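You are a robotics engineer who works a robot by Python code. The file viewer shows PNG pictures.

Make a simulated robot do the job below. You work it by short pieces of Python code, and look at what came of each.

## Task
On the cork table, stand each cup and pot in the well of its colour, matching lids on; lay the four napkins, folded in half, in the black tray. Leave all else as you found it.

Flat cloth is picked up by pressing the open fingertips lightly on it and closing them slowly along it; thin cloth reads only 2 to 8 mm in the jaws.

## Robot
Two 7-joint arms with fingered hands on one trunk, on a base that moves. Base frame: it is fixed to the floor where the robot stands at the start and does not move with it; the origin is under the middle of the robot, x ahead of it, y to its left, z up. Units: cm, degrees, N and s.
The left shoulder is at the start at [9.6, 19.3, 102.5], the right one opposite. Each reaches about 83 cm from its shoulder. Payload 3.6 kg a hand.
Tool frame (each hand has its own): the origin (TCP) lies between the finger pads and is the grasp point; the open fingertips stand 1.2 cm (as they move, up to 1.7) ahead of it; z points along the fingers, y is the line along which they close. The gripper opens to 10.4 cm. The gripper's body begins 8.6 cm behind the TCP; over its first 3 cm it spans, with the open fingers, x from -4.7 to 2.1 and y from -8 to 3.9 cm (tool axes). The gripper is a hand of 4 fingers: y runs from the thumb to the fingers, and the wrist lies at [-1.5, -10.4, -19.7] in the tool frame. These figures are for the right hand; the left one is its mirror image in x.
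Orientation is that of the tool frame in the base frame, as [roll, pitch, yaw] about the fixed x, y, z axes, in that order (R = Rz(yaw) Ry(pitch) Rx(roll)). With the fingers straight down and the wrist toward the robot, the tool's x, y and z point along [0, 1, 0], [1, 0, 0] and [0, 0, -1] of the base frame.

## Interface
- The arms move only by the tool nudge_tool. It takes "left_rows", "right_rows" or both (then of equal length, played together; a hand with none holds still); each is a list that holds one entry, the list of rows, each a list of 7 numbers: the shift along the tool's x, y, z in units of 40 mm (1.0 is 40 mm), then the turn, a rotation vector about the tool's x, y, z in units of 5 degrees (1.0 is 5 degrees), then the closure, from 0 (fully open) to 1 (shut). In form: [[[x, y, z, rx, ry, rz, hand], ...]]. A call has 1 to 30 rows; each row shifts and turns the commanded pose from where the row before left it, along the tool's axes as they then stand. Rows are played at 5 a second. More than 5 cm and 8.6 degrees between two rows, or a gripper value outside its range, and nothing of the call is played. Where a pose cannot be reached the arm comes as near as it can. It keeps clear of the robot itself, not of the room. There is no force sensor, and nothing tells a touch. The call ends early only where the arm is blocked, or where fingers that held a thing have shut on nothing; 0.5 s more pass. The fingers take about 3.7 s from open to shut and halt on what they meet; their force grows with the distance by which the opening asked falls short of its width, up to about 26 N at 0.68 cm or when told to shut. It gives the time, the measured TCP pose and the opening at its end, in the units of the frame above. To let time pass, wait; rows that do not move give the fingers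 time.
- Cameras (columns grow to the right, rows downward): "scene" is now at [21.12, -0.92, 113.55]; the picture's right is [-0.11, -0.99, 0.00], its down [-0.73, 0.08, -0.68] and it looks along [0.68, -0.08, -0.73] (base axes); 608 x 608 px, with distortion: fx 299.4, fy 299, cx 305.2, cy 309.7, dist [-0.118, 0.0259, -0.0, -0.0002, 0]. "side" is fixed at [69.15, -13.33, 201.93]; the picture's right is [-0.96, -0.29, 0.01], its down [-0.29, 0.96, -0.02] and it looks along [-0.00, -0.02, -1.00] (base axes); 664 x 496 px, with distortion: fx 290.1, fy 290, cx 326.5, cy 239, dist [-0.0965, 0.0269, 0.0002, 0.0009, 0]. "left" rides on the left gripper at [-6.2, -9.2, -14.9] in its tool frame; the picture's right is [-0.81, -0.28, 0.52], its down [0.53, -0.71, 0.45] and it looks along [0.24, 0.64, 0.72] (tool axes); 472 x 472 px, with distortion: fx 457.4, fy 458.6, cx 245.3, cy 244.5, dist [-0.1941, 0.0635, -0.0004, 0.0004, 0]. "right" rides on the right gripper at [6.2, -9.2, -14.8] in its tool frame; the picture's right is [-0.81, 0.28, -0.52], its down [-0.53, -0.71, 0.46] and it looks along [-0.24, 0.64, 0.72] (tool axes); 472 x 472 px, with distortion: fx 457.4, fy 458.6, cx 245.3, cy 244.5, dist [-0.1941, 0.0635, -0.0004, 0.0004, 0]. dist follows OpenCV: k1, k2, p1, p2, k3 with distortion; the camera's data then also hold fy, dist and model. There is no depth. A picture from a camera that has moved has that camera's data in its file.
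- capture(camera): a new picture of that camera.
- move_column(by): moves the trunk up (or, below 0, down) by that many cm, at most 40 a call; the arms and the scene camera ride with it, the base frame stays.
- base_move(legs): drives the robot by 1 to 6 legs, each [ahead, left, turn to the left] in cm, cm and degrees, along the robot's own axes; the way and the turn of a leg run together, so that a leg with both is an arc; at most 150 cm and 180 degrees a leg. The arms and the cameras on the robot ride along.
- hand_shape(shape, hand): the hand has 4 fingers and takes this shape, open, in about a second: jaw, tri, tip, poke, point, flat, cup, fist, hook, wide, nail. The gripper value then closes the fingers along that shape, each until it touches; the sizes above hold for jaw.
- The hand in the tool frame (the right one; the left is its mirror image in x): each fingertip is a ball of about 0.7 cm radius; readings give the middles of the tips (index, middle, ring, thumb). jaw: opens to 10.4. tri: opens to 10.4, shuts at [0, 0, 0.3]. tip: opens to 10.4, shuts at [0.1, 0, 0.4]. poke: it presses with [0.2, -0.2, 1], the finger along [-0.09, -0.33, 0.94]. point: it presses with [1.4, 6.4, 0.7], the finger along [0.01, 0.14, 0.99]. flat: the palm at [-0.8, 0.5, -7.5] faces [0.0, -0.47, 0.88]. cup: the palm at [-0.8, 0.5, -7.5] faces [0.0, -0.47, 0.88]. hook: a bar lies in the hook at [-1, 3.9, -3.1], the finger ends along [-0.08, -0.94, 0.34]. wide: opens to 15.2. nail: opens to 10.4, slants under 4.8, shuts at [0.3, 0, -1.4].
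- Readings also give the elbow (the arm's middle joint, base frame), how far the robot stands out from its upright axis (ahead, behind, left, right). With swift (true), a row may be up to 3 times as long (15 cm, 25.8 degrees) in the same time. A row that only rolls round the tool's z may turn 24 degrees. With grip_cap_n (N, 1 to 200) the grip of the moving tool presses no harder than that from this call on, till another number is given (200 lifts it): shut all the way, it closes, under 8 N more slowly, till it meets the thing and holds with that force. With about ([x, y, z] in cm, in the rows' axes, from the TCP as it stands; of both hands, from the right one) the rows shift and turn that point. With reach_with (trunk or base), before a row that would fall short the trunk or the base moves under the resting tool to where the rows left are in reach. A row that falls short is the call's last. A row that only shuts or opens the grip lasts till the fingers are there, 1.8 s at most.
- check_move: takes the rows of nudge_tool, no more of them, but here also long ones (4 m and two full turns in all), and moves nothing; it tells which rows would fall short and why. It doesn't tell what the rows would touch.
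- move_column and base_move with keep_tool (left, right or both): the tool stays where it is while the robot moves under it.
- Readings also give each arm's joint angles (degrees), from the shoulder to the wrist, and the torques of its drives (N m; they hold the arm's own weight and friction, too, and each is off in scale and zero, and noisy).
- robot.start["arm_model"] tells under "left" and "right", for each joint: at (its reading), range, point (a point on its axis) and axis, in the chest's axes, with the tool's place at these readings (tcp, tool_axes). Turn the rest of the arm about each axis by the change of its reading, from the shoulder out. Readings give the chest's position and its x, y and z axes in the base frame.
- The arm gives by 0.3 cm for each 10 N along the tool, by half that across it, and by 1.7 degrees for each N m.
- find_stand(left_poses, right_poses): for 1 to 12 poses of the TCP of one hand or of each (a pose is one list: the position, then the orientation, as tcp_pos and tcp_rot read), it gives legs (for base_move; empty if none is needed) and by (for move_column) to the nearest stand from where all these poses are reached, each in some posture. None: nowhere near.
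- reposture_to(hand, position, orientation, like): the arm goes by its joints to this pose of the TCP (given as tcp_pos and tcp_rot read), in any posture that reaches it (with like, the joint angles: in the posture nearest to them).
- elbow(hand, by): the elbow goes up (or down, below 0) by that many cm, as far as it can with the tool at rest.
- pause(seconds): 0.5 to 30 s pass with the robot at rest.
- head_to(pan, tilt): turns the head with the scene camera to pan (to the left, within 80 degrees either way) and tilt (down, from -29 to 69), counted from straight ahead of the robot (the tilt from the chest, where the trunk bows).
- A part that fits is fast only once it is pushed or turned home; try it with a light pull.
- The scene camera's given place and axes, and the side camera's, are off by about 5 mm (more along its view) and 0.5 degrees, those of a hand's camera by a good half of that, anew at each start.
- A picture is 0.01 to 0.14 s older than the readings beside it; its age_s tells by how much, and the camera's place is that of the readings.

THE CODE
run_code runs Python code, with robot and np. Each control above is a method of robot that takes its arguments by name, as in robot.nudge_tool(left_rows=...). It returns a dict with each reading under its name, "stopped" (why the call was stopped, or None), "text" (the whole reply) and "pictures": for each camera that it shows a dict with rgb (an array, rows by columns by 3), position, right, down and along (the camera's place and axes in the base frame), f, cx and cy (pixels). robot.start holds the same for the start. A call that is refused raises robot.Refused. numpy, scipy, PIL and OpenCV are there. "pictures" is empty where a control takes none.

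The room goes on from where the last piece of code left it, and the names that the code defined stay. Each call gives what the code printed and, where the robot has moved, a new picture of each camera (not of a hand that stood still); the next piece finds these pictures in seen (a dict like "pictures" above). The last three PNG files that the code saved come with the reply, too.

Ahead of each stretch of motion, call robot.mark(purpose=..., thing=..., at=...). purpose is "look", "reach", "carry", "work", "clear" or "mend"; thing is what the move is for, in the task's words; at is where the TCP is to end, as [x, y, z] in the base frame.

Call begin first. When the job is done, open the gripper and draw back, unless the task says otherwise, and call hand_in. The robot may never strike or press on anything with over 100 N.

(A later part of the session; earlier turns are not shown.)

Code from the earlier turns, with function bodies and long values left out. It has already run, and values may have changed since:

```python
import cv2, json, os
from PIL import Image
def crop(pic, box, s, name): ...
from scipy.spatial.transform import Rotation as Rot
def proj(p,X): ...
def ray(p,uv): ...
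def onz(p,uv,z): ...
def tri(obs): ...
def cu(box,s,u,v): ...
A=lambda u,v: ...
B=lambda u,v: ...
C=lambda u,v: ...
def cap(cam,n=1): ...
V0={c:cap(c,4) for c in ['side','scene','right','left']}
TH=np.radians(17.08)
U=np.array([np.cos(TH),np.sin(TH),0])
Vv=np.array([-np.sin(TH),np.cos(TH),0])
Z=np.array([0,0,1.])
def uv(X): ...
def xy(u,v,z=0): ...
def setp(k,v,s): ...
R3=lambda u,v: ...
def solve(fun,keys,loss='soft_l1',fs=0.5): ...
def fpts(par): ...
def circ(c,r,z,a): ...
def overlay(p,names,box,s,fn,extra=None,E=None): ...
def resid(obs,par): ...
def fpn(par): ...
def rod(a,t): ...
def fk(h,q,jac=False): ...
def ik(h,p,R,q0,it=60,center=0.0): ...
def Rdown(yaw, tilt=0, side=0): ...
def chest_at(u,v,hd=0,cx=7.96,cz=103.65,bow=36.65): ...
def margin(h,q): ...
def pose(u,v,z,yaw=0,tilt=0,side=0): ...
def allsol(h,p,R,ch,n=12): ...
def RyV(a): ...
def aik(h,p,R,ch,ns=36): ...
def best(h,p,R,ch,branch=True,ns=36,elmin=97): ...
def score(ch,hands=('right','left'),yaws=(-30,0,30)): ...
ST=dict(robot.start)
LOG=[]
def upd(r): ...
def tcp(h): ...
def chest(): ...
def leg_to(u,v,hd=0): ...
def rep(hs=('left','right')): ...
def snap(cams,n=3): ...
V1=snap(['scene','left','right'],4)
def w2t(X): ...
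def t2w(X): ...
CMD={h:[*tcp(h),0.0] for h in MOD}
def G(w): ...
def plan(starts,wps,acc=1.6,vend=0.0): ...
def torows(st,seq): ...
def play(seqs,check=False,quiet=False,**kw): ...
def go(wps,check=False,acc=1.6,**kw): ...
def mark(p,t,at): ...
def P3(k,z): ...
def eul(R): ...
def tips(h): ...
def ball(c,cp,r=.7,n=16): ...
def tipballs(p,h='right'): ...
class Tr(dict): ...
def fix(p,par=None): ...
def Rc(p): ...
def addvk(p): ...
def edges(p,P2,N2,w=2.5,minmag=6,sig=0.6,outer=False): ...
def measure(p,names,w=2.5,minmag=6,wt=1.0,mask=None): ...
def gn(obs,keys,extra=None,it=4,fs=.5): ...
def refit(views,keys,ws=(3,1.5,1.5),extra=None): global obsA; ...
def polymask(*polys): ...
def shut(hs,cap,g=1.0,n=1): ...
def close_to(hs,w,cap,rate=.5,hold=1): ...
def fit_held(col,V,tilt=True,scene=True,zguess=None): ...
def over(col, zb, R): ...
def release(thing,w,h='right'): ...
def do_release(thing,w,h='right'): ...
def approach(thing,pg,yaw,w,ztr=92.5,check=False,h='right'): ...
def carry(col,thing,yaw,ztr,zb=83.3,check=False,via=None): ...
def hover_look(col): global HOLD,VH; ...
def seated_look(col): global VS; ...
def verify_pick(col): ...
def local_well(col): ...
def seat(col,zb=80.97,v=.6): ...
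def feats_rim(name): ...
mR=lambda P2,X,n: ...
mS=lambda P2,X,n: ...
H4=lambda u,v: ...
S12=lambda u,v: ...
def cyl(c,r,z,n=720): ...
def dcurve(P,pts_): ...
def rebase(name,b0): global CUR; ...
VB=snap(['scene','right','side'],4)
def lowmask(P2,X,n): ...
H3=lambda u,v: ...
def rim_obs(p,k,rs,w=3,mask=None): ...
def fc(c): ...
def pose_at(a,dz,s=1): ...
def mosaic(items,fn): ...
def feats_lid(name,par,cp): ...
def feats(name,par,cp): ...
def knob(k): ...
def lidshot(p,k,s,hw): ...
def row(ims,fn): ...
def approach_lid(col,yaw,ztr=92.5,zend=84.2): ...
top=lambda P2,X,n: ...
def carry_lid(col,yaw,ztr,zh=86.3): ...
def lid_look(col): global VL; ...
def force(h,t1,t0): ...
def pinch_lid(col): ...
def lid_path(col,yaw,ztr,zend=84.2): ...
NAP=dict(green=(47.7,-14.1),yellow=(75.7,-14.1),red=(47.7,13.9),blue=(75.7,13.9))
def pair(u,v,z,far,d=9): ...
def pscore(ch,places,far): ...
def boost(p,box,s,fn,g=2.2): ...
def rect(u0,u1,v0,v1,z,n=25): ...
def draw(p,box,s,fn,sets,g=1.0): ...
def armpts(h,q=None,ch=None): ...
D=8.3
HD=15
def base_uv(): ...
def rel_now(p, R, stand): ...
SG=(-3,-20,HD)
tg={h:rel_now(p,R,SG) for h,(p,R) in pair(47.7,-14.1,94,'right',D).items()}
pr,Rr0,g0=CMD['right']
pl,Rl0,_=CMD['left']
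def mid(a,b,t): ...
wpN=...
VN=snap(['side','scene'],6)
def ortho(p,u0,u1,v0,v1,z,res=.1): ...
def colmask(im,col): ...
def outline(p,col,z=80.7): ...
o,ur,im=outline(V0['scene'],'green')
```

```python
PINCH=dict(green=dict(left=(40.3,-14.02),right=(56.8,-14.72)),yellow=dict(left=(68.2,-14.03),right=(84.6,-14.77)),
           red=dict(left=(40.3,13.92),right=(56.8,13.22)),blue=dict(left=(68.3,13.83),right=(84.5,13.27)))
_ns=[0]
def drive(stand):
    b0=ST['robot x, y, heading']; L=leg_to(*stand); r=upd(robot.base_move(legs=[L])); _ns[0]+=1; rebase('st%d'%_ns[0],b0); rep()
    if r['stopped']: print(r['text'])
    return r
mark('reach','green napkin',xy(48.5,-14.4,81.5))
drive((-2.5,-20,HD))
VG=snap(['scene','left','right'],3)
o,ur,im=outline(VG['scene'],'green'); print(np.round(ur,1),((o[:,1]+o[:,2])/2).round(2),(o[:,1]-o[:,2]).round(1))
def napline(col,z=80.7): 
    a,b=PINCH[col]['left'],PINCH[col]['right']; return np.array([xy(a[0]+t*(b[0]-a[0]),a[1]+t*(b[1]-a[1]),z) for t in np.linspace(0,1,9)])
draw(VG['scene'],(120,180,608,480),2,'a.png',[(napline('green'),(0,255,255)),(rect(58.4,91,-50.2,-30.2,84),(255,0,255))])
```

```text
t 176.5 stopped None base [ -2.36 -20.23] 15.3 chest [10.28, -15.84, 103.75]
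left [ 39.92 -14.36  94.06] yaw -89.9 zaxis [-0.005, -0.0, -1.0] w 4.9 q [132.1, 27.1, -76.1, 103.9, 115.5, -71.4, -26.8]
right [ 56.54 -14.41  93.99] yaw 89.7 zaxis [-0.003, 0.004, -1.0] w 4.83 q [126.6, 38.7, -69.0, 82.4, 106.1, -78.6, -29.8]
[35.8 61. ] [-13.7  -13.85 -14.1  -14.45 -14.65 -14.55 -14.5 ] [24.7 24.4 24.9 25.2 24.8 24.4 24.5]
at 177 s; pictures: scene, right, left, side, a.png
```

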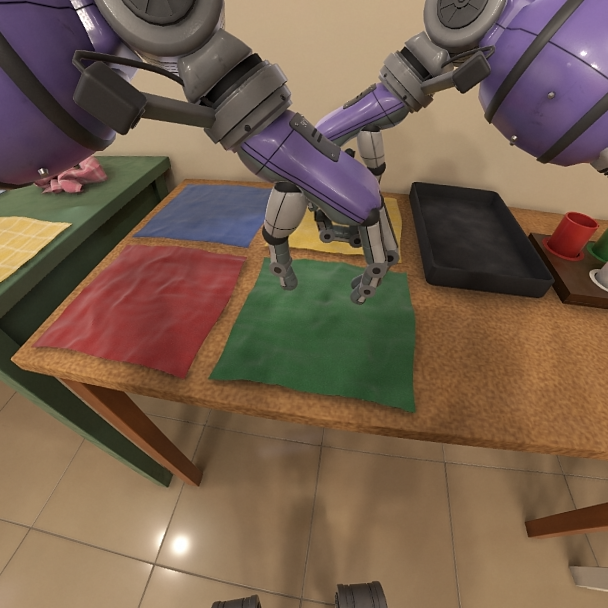

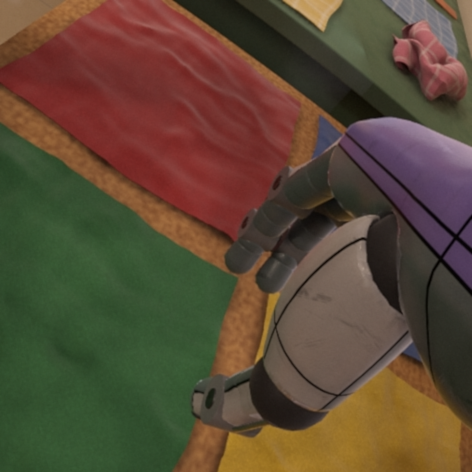

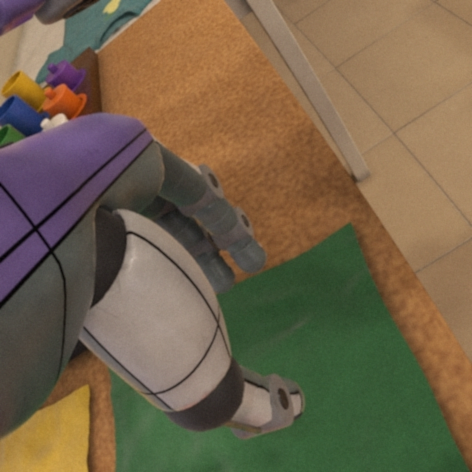

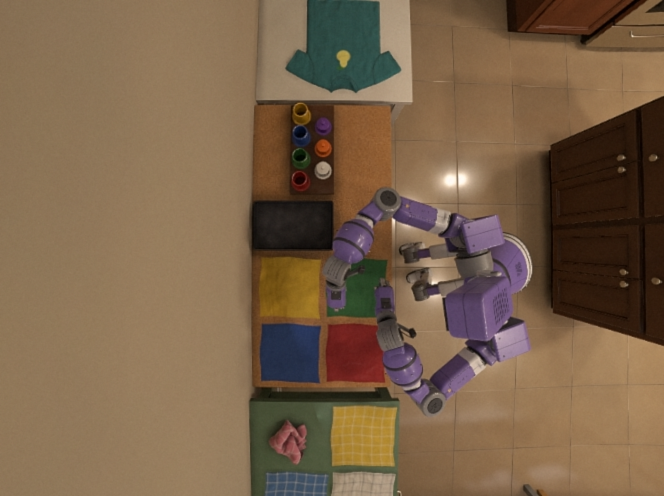

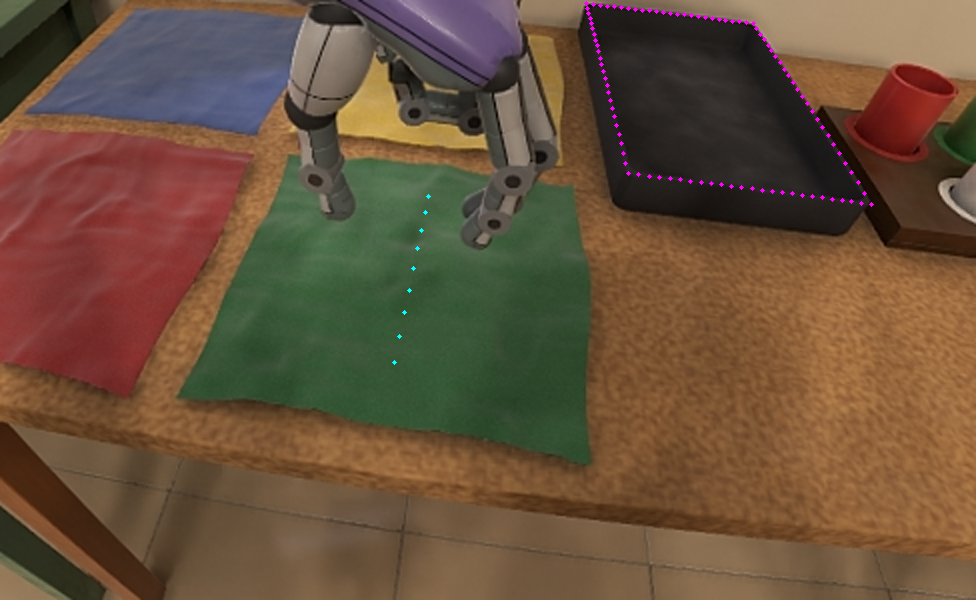

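```python
YAW=dict(left=-90,right=90)
def down_on(col,z=81.55,w=5.4,dv=dict(left=0,right=0),check=False):
    T_={h:w2t(xy(PINCH[col][h][0],PINCH[col][h][1]+dv[h],z)) for h in YAW}
    if not check: mark('reach',col+' napkin',(T_['left']+T_['right'])/2)
    return go([dict(**{h:(T_[h]+[0,0,2.2],Rdown(YAW[h]),G(w)) for h in YAW},v=2.8,b=.6),dict(**{h:(T_[h]+[0,0,.5],None,None) for h in YAW},v=1.0),dict(**{h:(T_[h],None,None) for h in YAW},v=.3)],check=check)
tq0={h:ST[h+'_joint torques'] for h in YAW}
down_on('green',dv=dict(left=.1,right=.1)); rep()
for h in YAW: print(h,ST[h+'_fingertips'],ST[h+'_joint torques'])
def look3(fn='a.png',box=(200,200,450,430),s=4):
    global VG
    VG=snap(['scene','left','right'],2)
    crop(VG['scene'],box,s,fn); mosaic([(VG['left'],(120,200,400,472),2),(VG['right'],(72,200,352,472),2)],'b.png')
look3()
```

```text
left rows 8 err [-0.02  0.    0.01] [ 0.1 -0.1  0.1]
right rows 8 err [-0.02  0.03  0.02] [ 0.1  0.3 -0.3]
t 178.5 stopped None base [ -2.36 -20.22] 15.3 chest [10.28, -15.84, 103.78]
left [ 40.25 -13.97  81.56] yaw -89.9 zaxis [0.002, 0.002, -1.0] w 5.25 q [119.6, 29.4, -83.9, 107.4, 103.2, -61.8, -31.4]
right [ 56.76 -14.66  81.57] yaw 89.7 zaxis [-0.005, 0.004, -1.0] w 5.25 q [113.7, 41.4, -72.7, 85.9, 100.5, -66.7, -35.1]
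left [[-0.84, 3.36, 0.41], [0.89, 3.43, 0.39], [2.44, -0.74, -5.56], [0.04, -3.33, 0.36]] [15.79, 0.38, 7.94, -1.22, 0.27, 0.46, -0.12]
right [[0.92, 3.28, 0.36], [-0.75, 3.43, 0.34], [-2.51, -0.67, -5.68], [0.02, -3.5, 0.29]] [16.43, 1.13, 6.57, 2.95, 0.51, 0.56, 0.02]
at 178 s; pictures: scene, right, left, side, a.png, b.png
```

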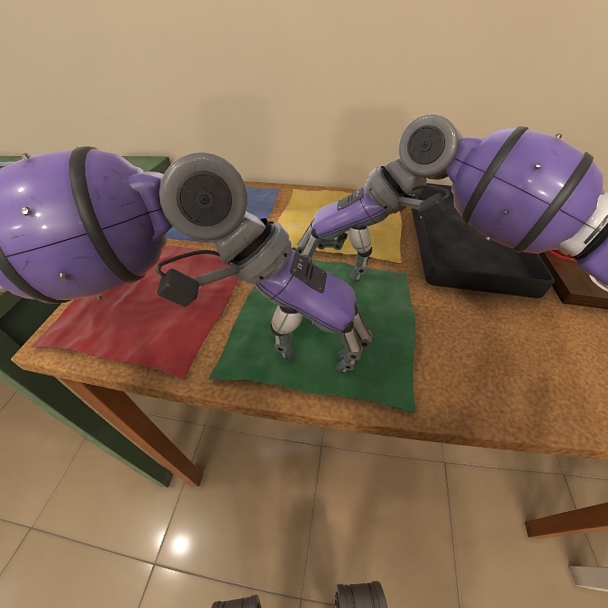

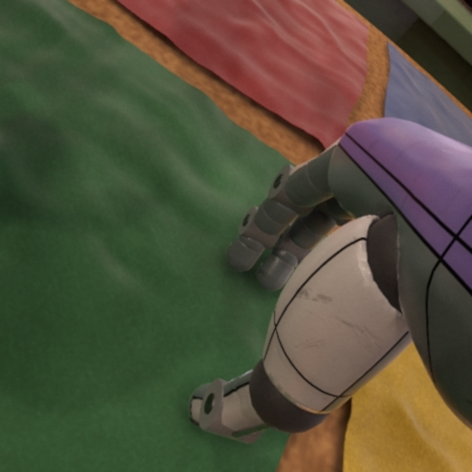

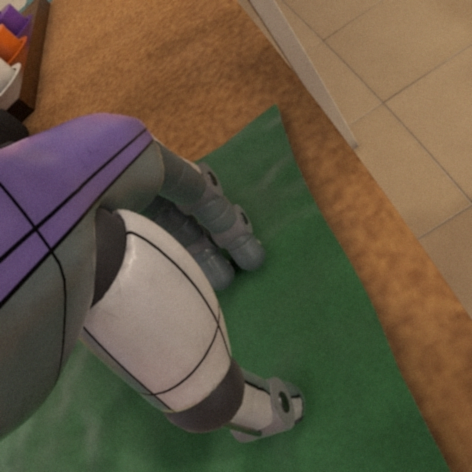

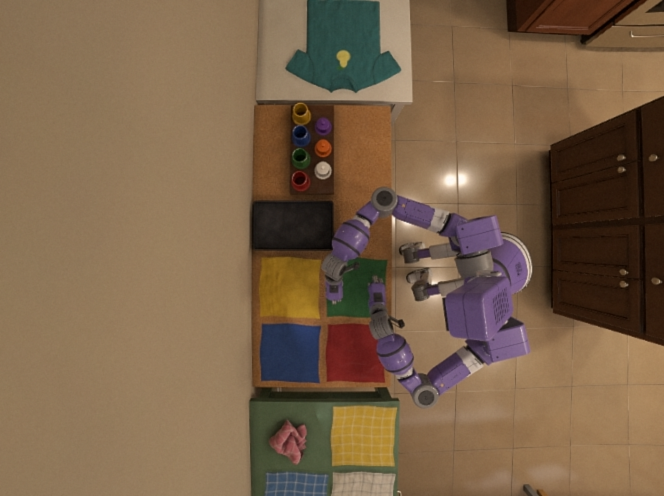

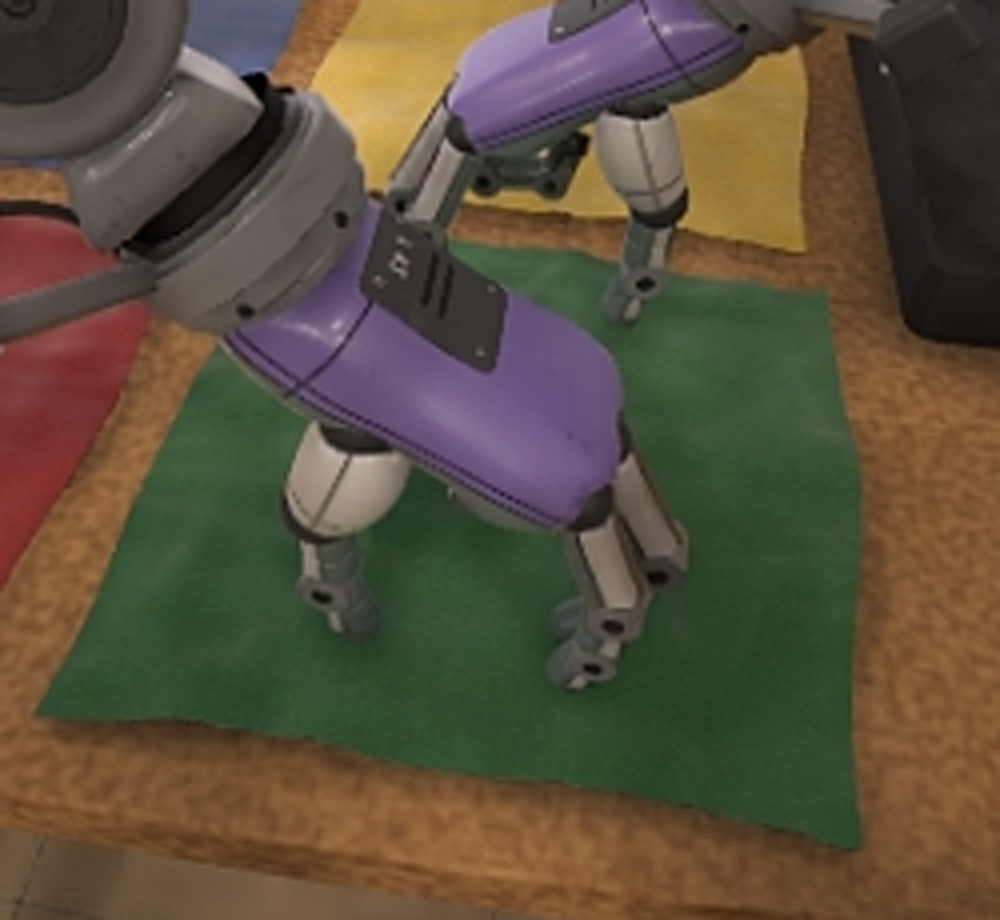

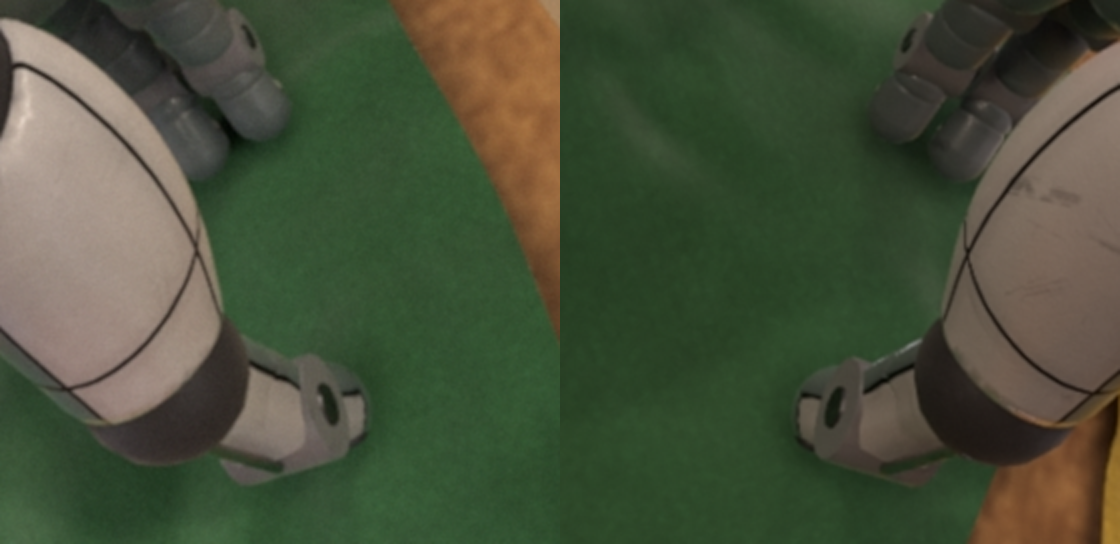

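```python
def dz_both(dzs,gs=None,**kw):
    n=len(dzs['left'])
    return play({h:[(CMD[h][0]+[0,0,dzs[h][i]],CMD[h][1],CMD[h][2] if gs is None else gs[i]) for i in range(n)] for h in YAW},**kw)
dz_both(dict(left=[-.15,-.3],right=[-.15,-.3])); rep()
for h in YAW: print(h,ST[h+'_fingertips'],ST[h+'_joint torques'],force(h,ST[h+'_joint torques'],LOG[-2][h+'_joint torques']))
```

```text
left rows 2 err [0.06 0.02 0.03] [ 0.1 -0.1  0.1]
right rows 2 err [-0.02  0.03  0.01] [ 0.1  0.2 -0.3]
t 179.2 stopped None base [ -2.36 -20.22] 15.3 chest [10.27, -15.85, 103.78]
left [ 40.34 -13.95  81.28] yaw -89.9 zaxis [0.002, 0.002, -1.0] w 5.25 q [119.2, 29.3, -84.0, 107.2, 102.9, -61.7, -31.7]
right [ 56.76 -14.66  81.26] yaw 89.7 zaxis [-0.003, 0.004, -1.0] w 5.25 q [113.4, 41.4, -72.7, 85.9, 100.3, -66.4, -35.2]
left [[-0.84, 3.36, 0.41], [0.89, 3.43, 0.39], [2.44, -0.74, -5.56], [0.04, -3.33, 0.36]] [15.53, 0.38, 7.59, -0.99, 0.2, 0.53, -0.12] [0.27 0.2  0.68]
right [[0.92, 3.28, 0.36], [-0.75, 3.43, 0.34], [-2.51, -0.67, -5.68], [0.02, -3.5, 0.29]] [15.9, 0.78, 6.49, 2.74, 0.48, 0.42, 0.0] [-0.1  -0.78  1.05]
at 179 s; pictures: scene, right, side
```

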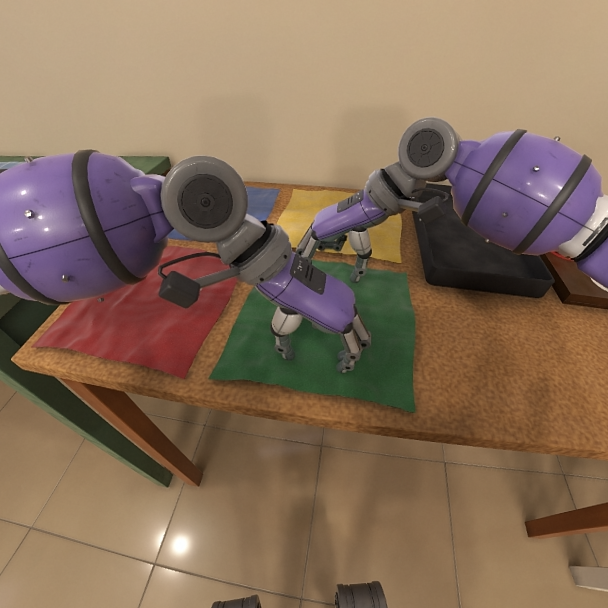

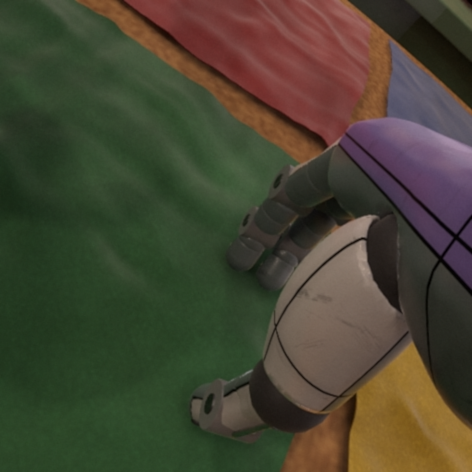

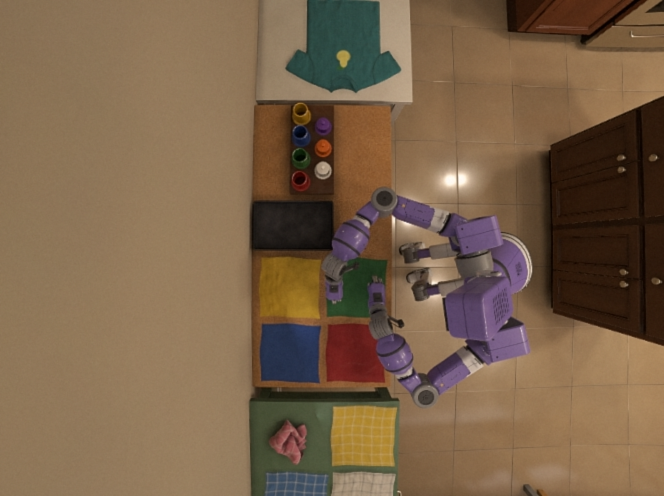

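```python
dz_both(dict(left=[-.13,-.27],right=[-.13,-.27])); rep()
for h in YAW: print(h,ST[h+'_fingertips'],ST[h+'_joint torques'],force(h,ST[h+'_joint torques'],LOG[-3][h+'_joint torques']))
```

```text
left rows 2 err [ 0.05 -0.01  0.18] [-0.  -0.2  0.2]
right rows 2 err [-0.02  0.04  0.24] [ 0.2  0.3 -0.3]
t 179.9 stopped None base [ -2.36 -20.22] 15.3 chest [10.24, -15.86, 103.79]
left [ 40.32 -13.98  81.16] yaw -89.8 zaxis [0.003, -0.002, -1.0] w 5.25 q [119.0, 29.4, -84.0, 107.2, 102.8, -61.4, -31.8]
right [ 56.75 -14.64  81.22] yaw 89.7 zaxis [-0.003, 0.005, -1.0] w 5.31 q [113.3, 41.3, -72.7, 85.9, 100.2, -66.3, -35.3]
left [[-0.84, 3.36, 0.41], [0.94, 3.32, 0.39], [2.44, -0.74, -5.56], [0.08, -3.46, 0.26]] [13.9, 0.12, 6.33, -0.96, -0.01, 0.21, -0.09] [0.15 1.12 4.76]
right [[0.92, 3.28, 0.36], [-0.82, 3.43, 0.49], [-2.51, -0.67, -5.68], [0.02, -3.5, 0.29]] [15.56, 0.16, 5.1, 2.58, 0.35, 0.18, 0.07] [ 0.04 -1.73  3.15]
at 180 s; pictures: scene, side
```

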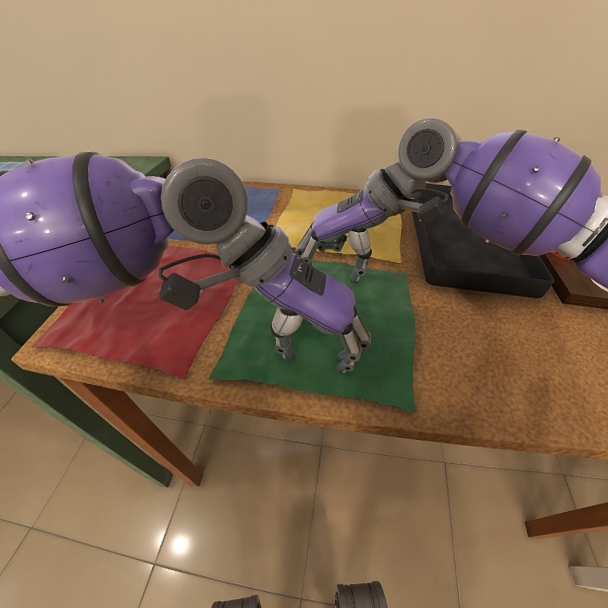

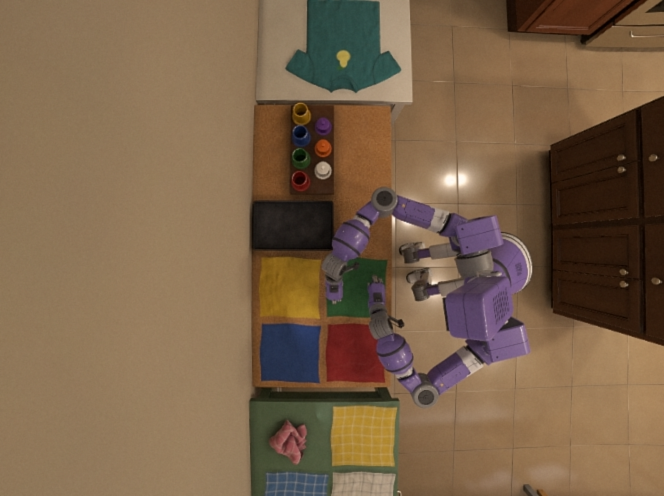

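```python
mark('work','green napkin',(CMD['left'][0]+CMD['right'][0])/2)
close_to(['left','right'],2.6,14,rate=.4,hold=0); rep()
look3()
```

```text
left t 184.0 width 2.59 [[-0.97, 2.11, 0.33], [0.98, 2.06, 0.39], [2.43, -0.68, -5.54], [0.02, -2.0, 0.35]]
right t 184.0 width 1.95 [[0.82, 1.5, 0.2], [-0.85, 1.35, 0.17], [-2.53, -0.68, -6.08], [0.08, -0.43, -0.14]]
t 184.0 stopped None base [ -2.36 -20.22] 15.3 chest [10.24, -15.86, 103.78]
left [ 40.32 -14.    81.2 ] yaw -89.8 zaxis [0.003, 0.0, -1.0] w 2.59 q [119.1, 29.3, -84.1, 107.2, 102.7, -61.6, -31.6]
right [ 56.71 -14.64  81.07] yaw 90.2 zaxis [-0.002, 0.005, -1.0] w 1.95 q [113.1, 41.3, -72.7, 85.8, 100.4, -66.4, -35.9]
at 184 s; pictures: scene, right, left, side, a.png, b.png
```

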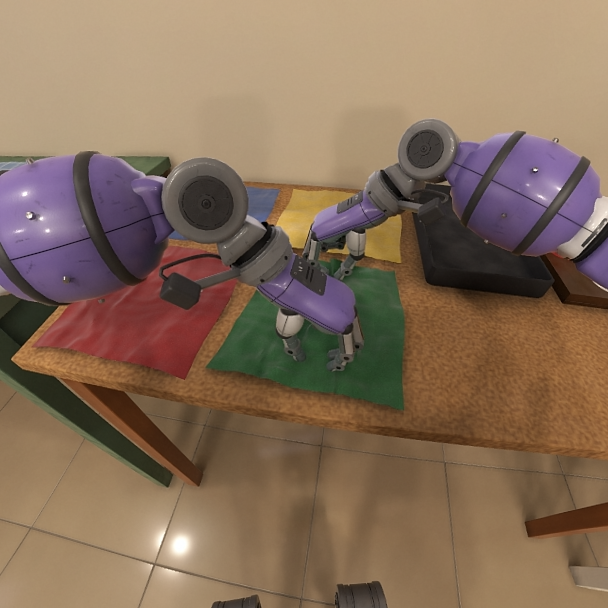

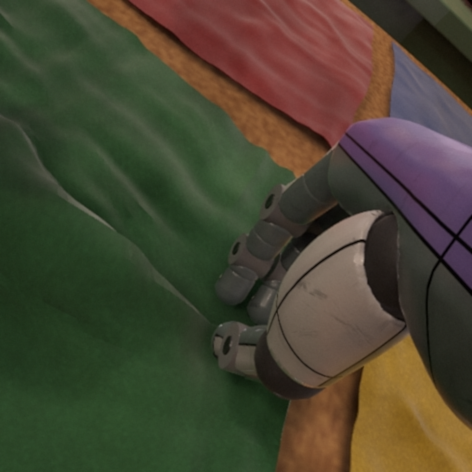

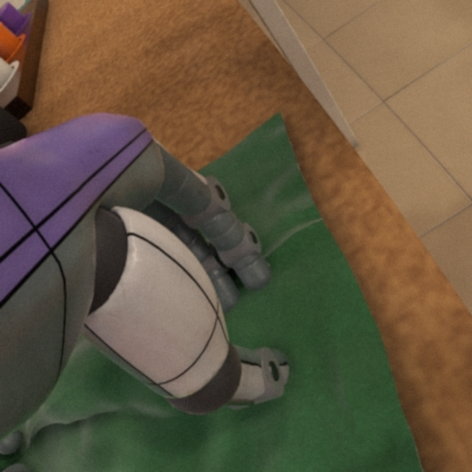

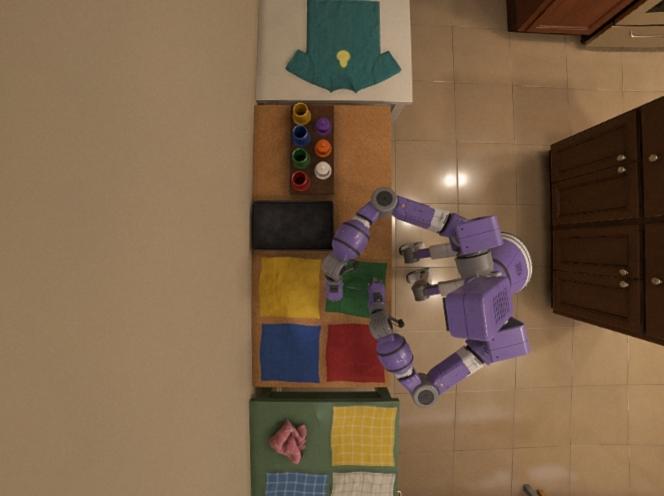

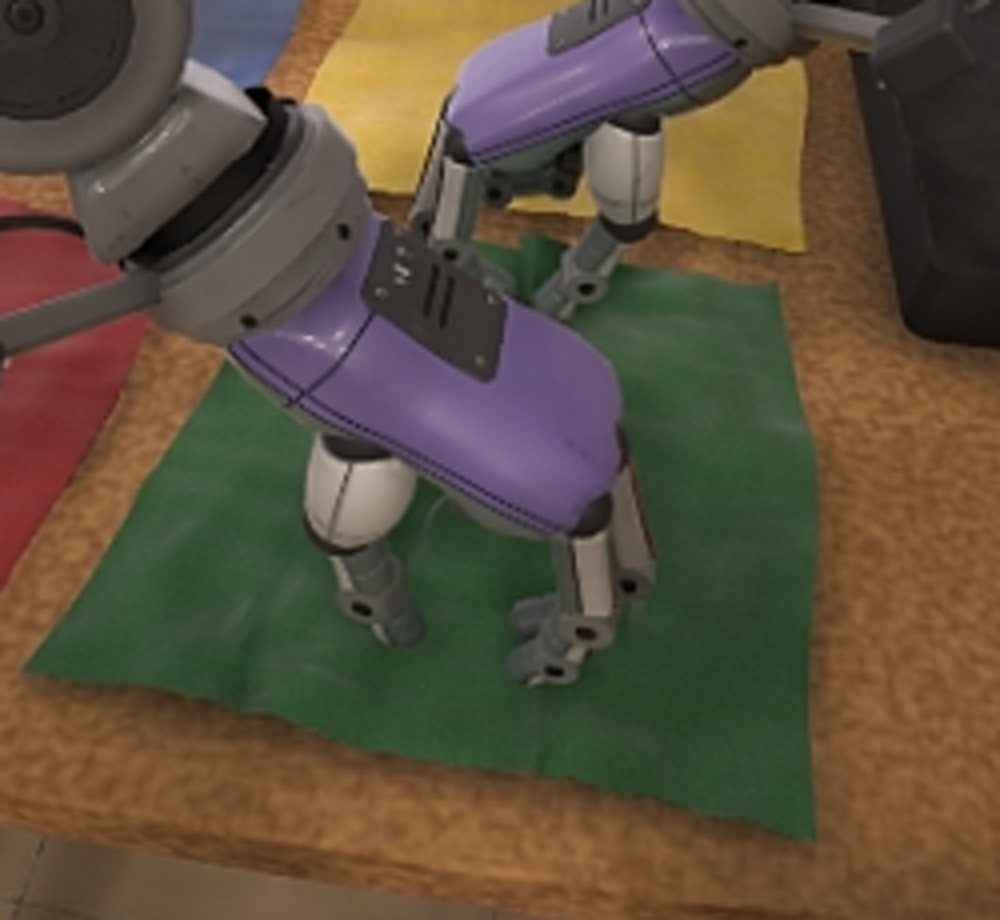

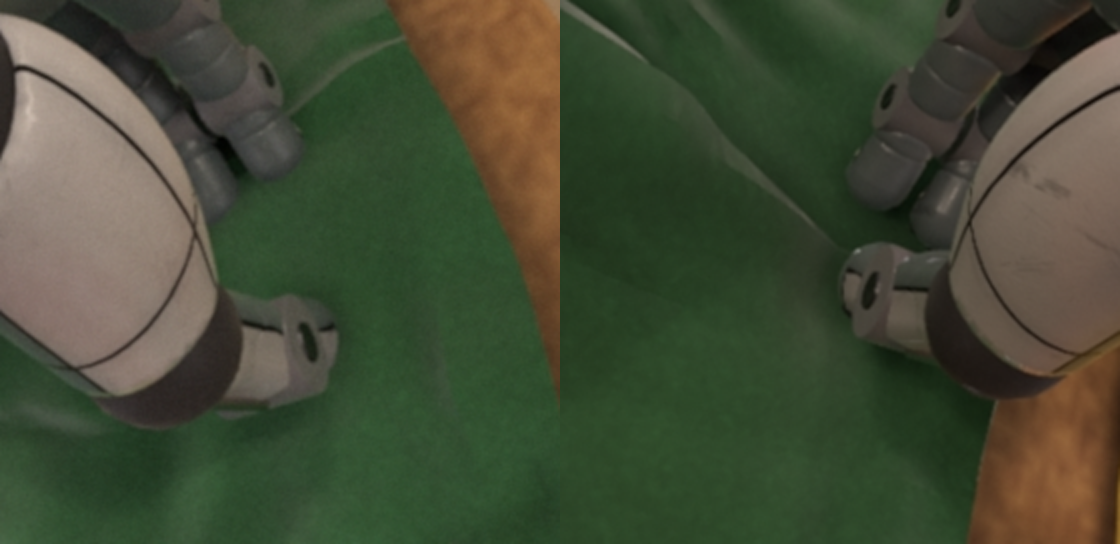

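```python
VG=snap(['scene','left','right','side'],4)
im1,us,vs=ortho(VG['scene'],32,65,-31,3,80.7,.04); im0,_,_=ortho(V0['scene'],32,65,-31,3,80.7,.04)
def grid(im,us,vs,step=5):
    im=im.copy(); res=abs(us[1]-us[0])
    for u in np.arange(np.ceil(us[-1]/step)*step,us[0],step):
        for v in np.arange(np.ceil(vs[-1]/step)*step,vs[0],step):
            y=int((us[0]-u)/res); x=int((vs[0]-v)/res); cv2.drawMarker(im,(x,y),(255,255,255),cv2.MARKER_CROSS,7,1)
        cv2.putText(im,'%d'%u,(2,int((us[0]-u)/res)),0,.45,(255,255,255),1)
    for v in np.arange(np.ceil(vs[-1]/step)*step,vs[0],step): cv2.putText(im,'%d'%v,(int((vs[0]-v)/res)-10,14),0,.45,(255,255,255),1)
    return im
cn,_=cv2.findContours(colmask(im0,'green').astype(np.uint8),cv2.RETR_EXTERNAL,cv2.CHAIN_APPROX_NONE); c0=max(cn,key=len)
o=grid(im1,us,vs); cv2.drawContours(o,[c0],-1,(255,0,255),1); Image.fromarray(o).save('a.png')
boost(VG['right'],(0,60,380,472),3,'b.png',1.7); boost(VG['left'],(0,100,472,472),2,'c.png',1.5)
```

```text
at 184 s; pictures: a.png, b.png, c.png
```

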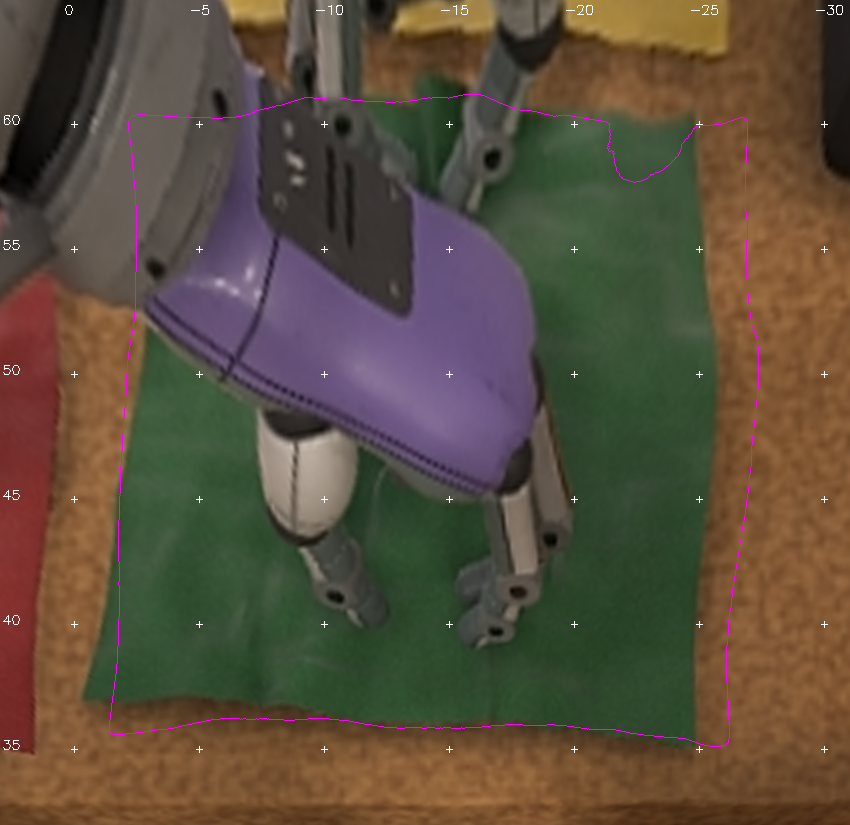

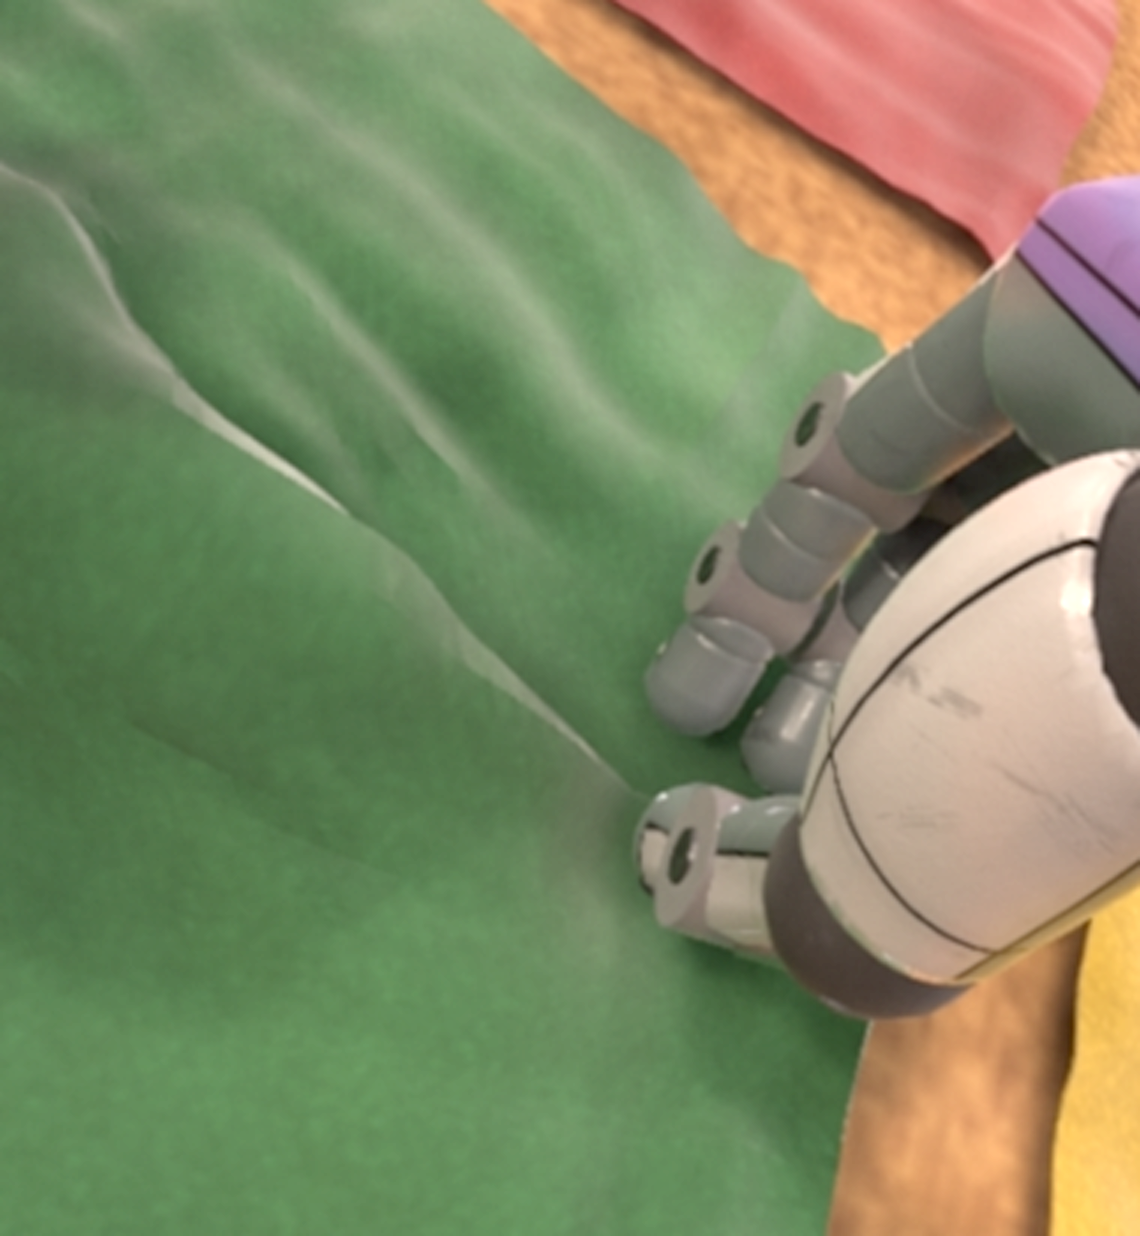

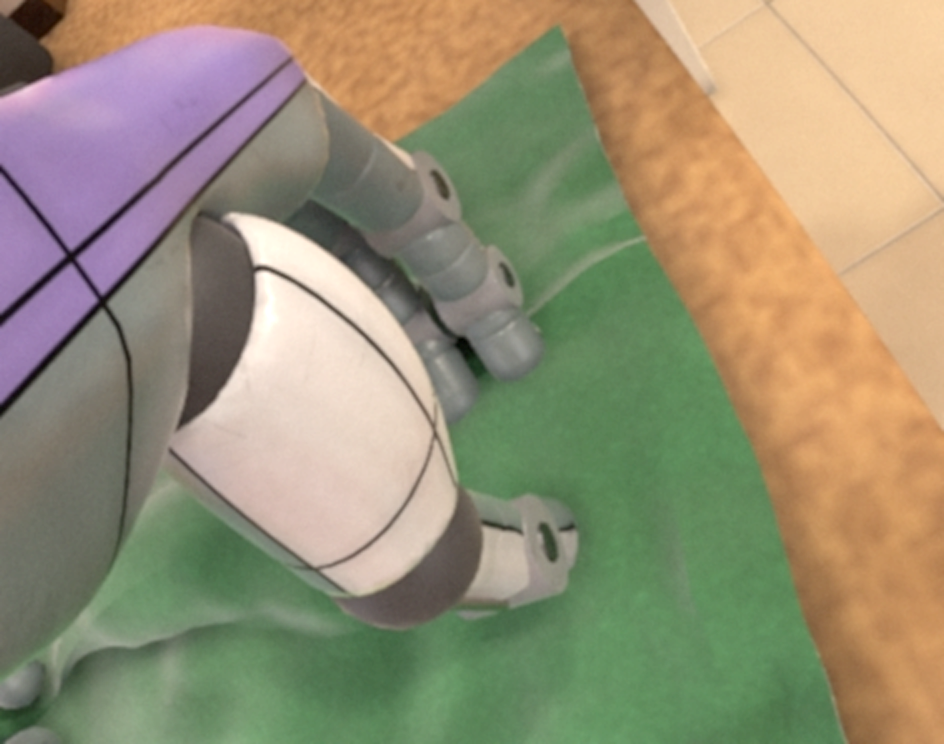

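```python
pl,Rl,gl=CMD['left']; pr,Rr_,gr=CMD['right']
pl2=w2t(xy(40.8,-12.75,82.6)); N=12
mark('mend','green napkin',pl2)
gL=[gl,gl]+list(np.linspace(gl,G(8),N-1)[1:]); 
sl=[(pl+[0,0,.7],Rl,gl),(pl+[0,0,1.3],Rl,gl)]+[(pl+[0,0,1.3]+(pl2-pl-[0,0,1.3])*min(1,(i+1)/6),Rl,gL[i+2]) for i in range(N-2)]
sr=[(pr,Rr_,float(g)) for g in np.minimum(1,gr+np.arange(1,N+1)*(1-gr)/6)]
play(dict(left=sl,right=sr),grip_cap_n=14); rep()
for h in YAW: print(h,ST[h+'_fingertips'])
VG=snap(['scene','left','right'],3)
boost(VG['right'],(0,60,380,472),3,'b.png',1.7); boost(VG['left'],(0,100,472,472),2,'c.png',1.5); crop(VG['scene'],(200,200,450,430),4,'a.png')
```

```text
left rows 12 err [-0.05 -0.05 -0.03] [ 0.  -0.1  0.1]
right rows 12 err [-0.03  0.06  0.13] [0.3 0.2 0.2]
t 187.8 stopped None base [ -2.36 -20.22] 15.3 chest [10.25, -15.84, 103.78]
left [ 40.73 -12.85  82.57] yaw -89.9 zaxis [0.002, 0.0, -1.0] w 7.94 q [119.9, 30.4, -82.3, 106.5, 104.8, -63.8, -33.1]
right [ 56.75 -14.62  81.11] yaw 90.2 zaxis [-0.002, 0.005, -1.0] w 0.61 q [113.1, 41.2, -72.6, 85.7, 100.4, -66.4, -35.9]
left [[-0.89, 4.72, 0.37], [0.91, 4.68, 0.37], [2.43, -0.68, -5.54], [-0.02, -4.71, 0.31]]
right [[0.84, 0.83, 0.31], [-0.89, 0.63, 0.1], [-2.62, -0.43, -6.69], [0.08, 0.09, -0.11]]
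at 188 s; pictures: scene, right, left, side, b.png, c.png, a.png
```

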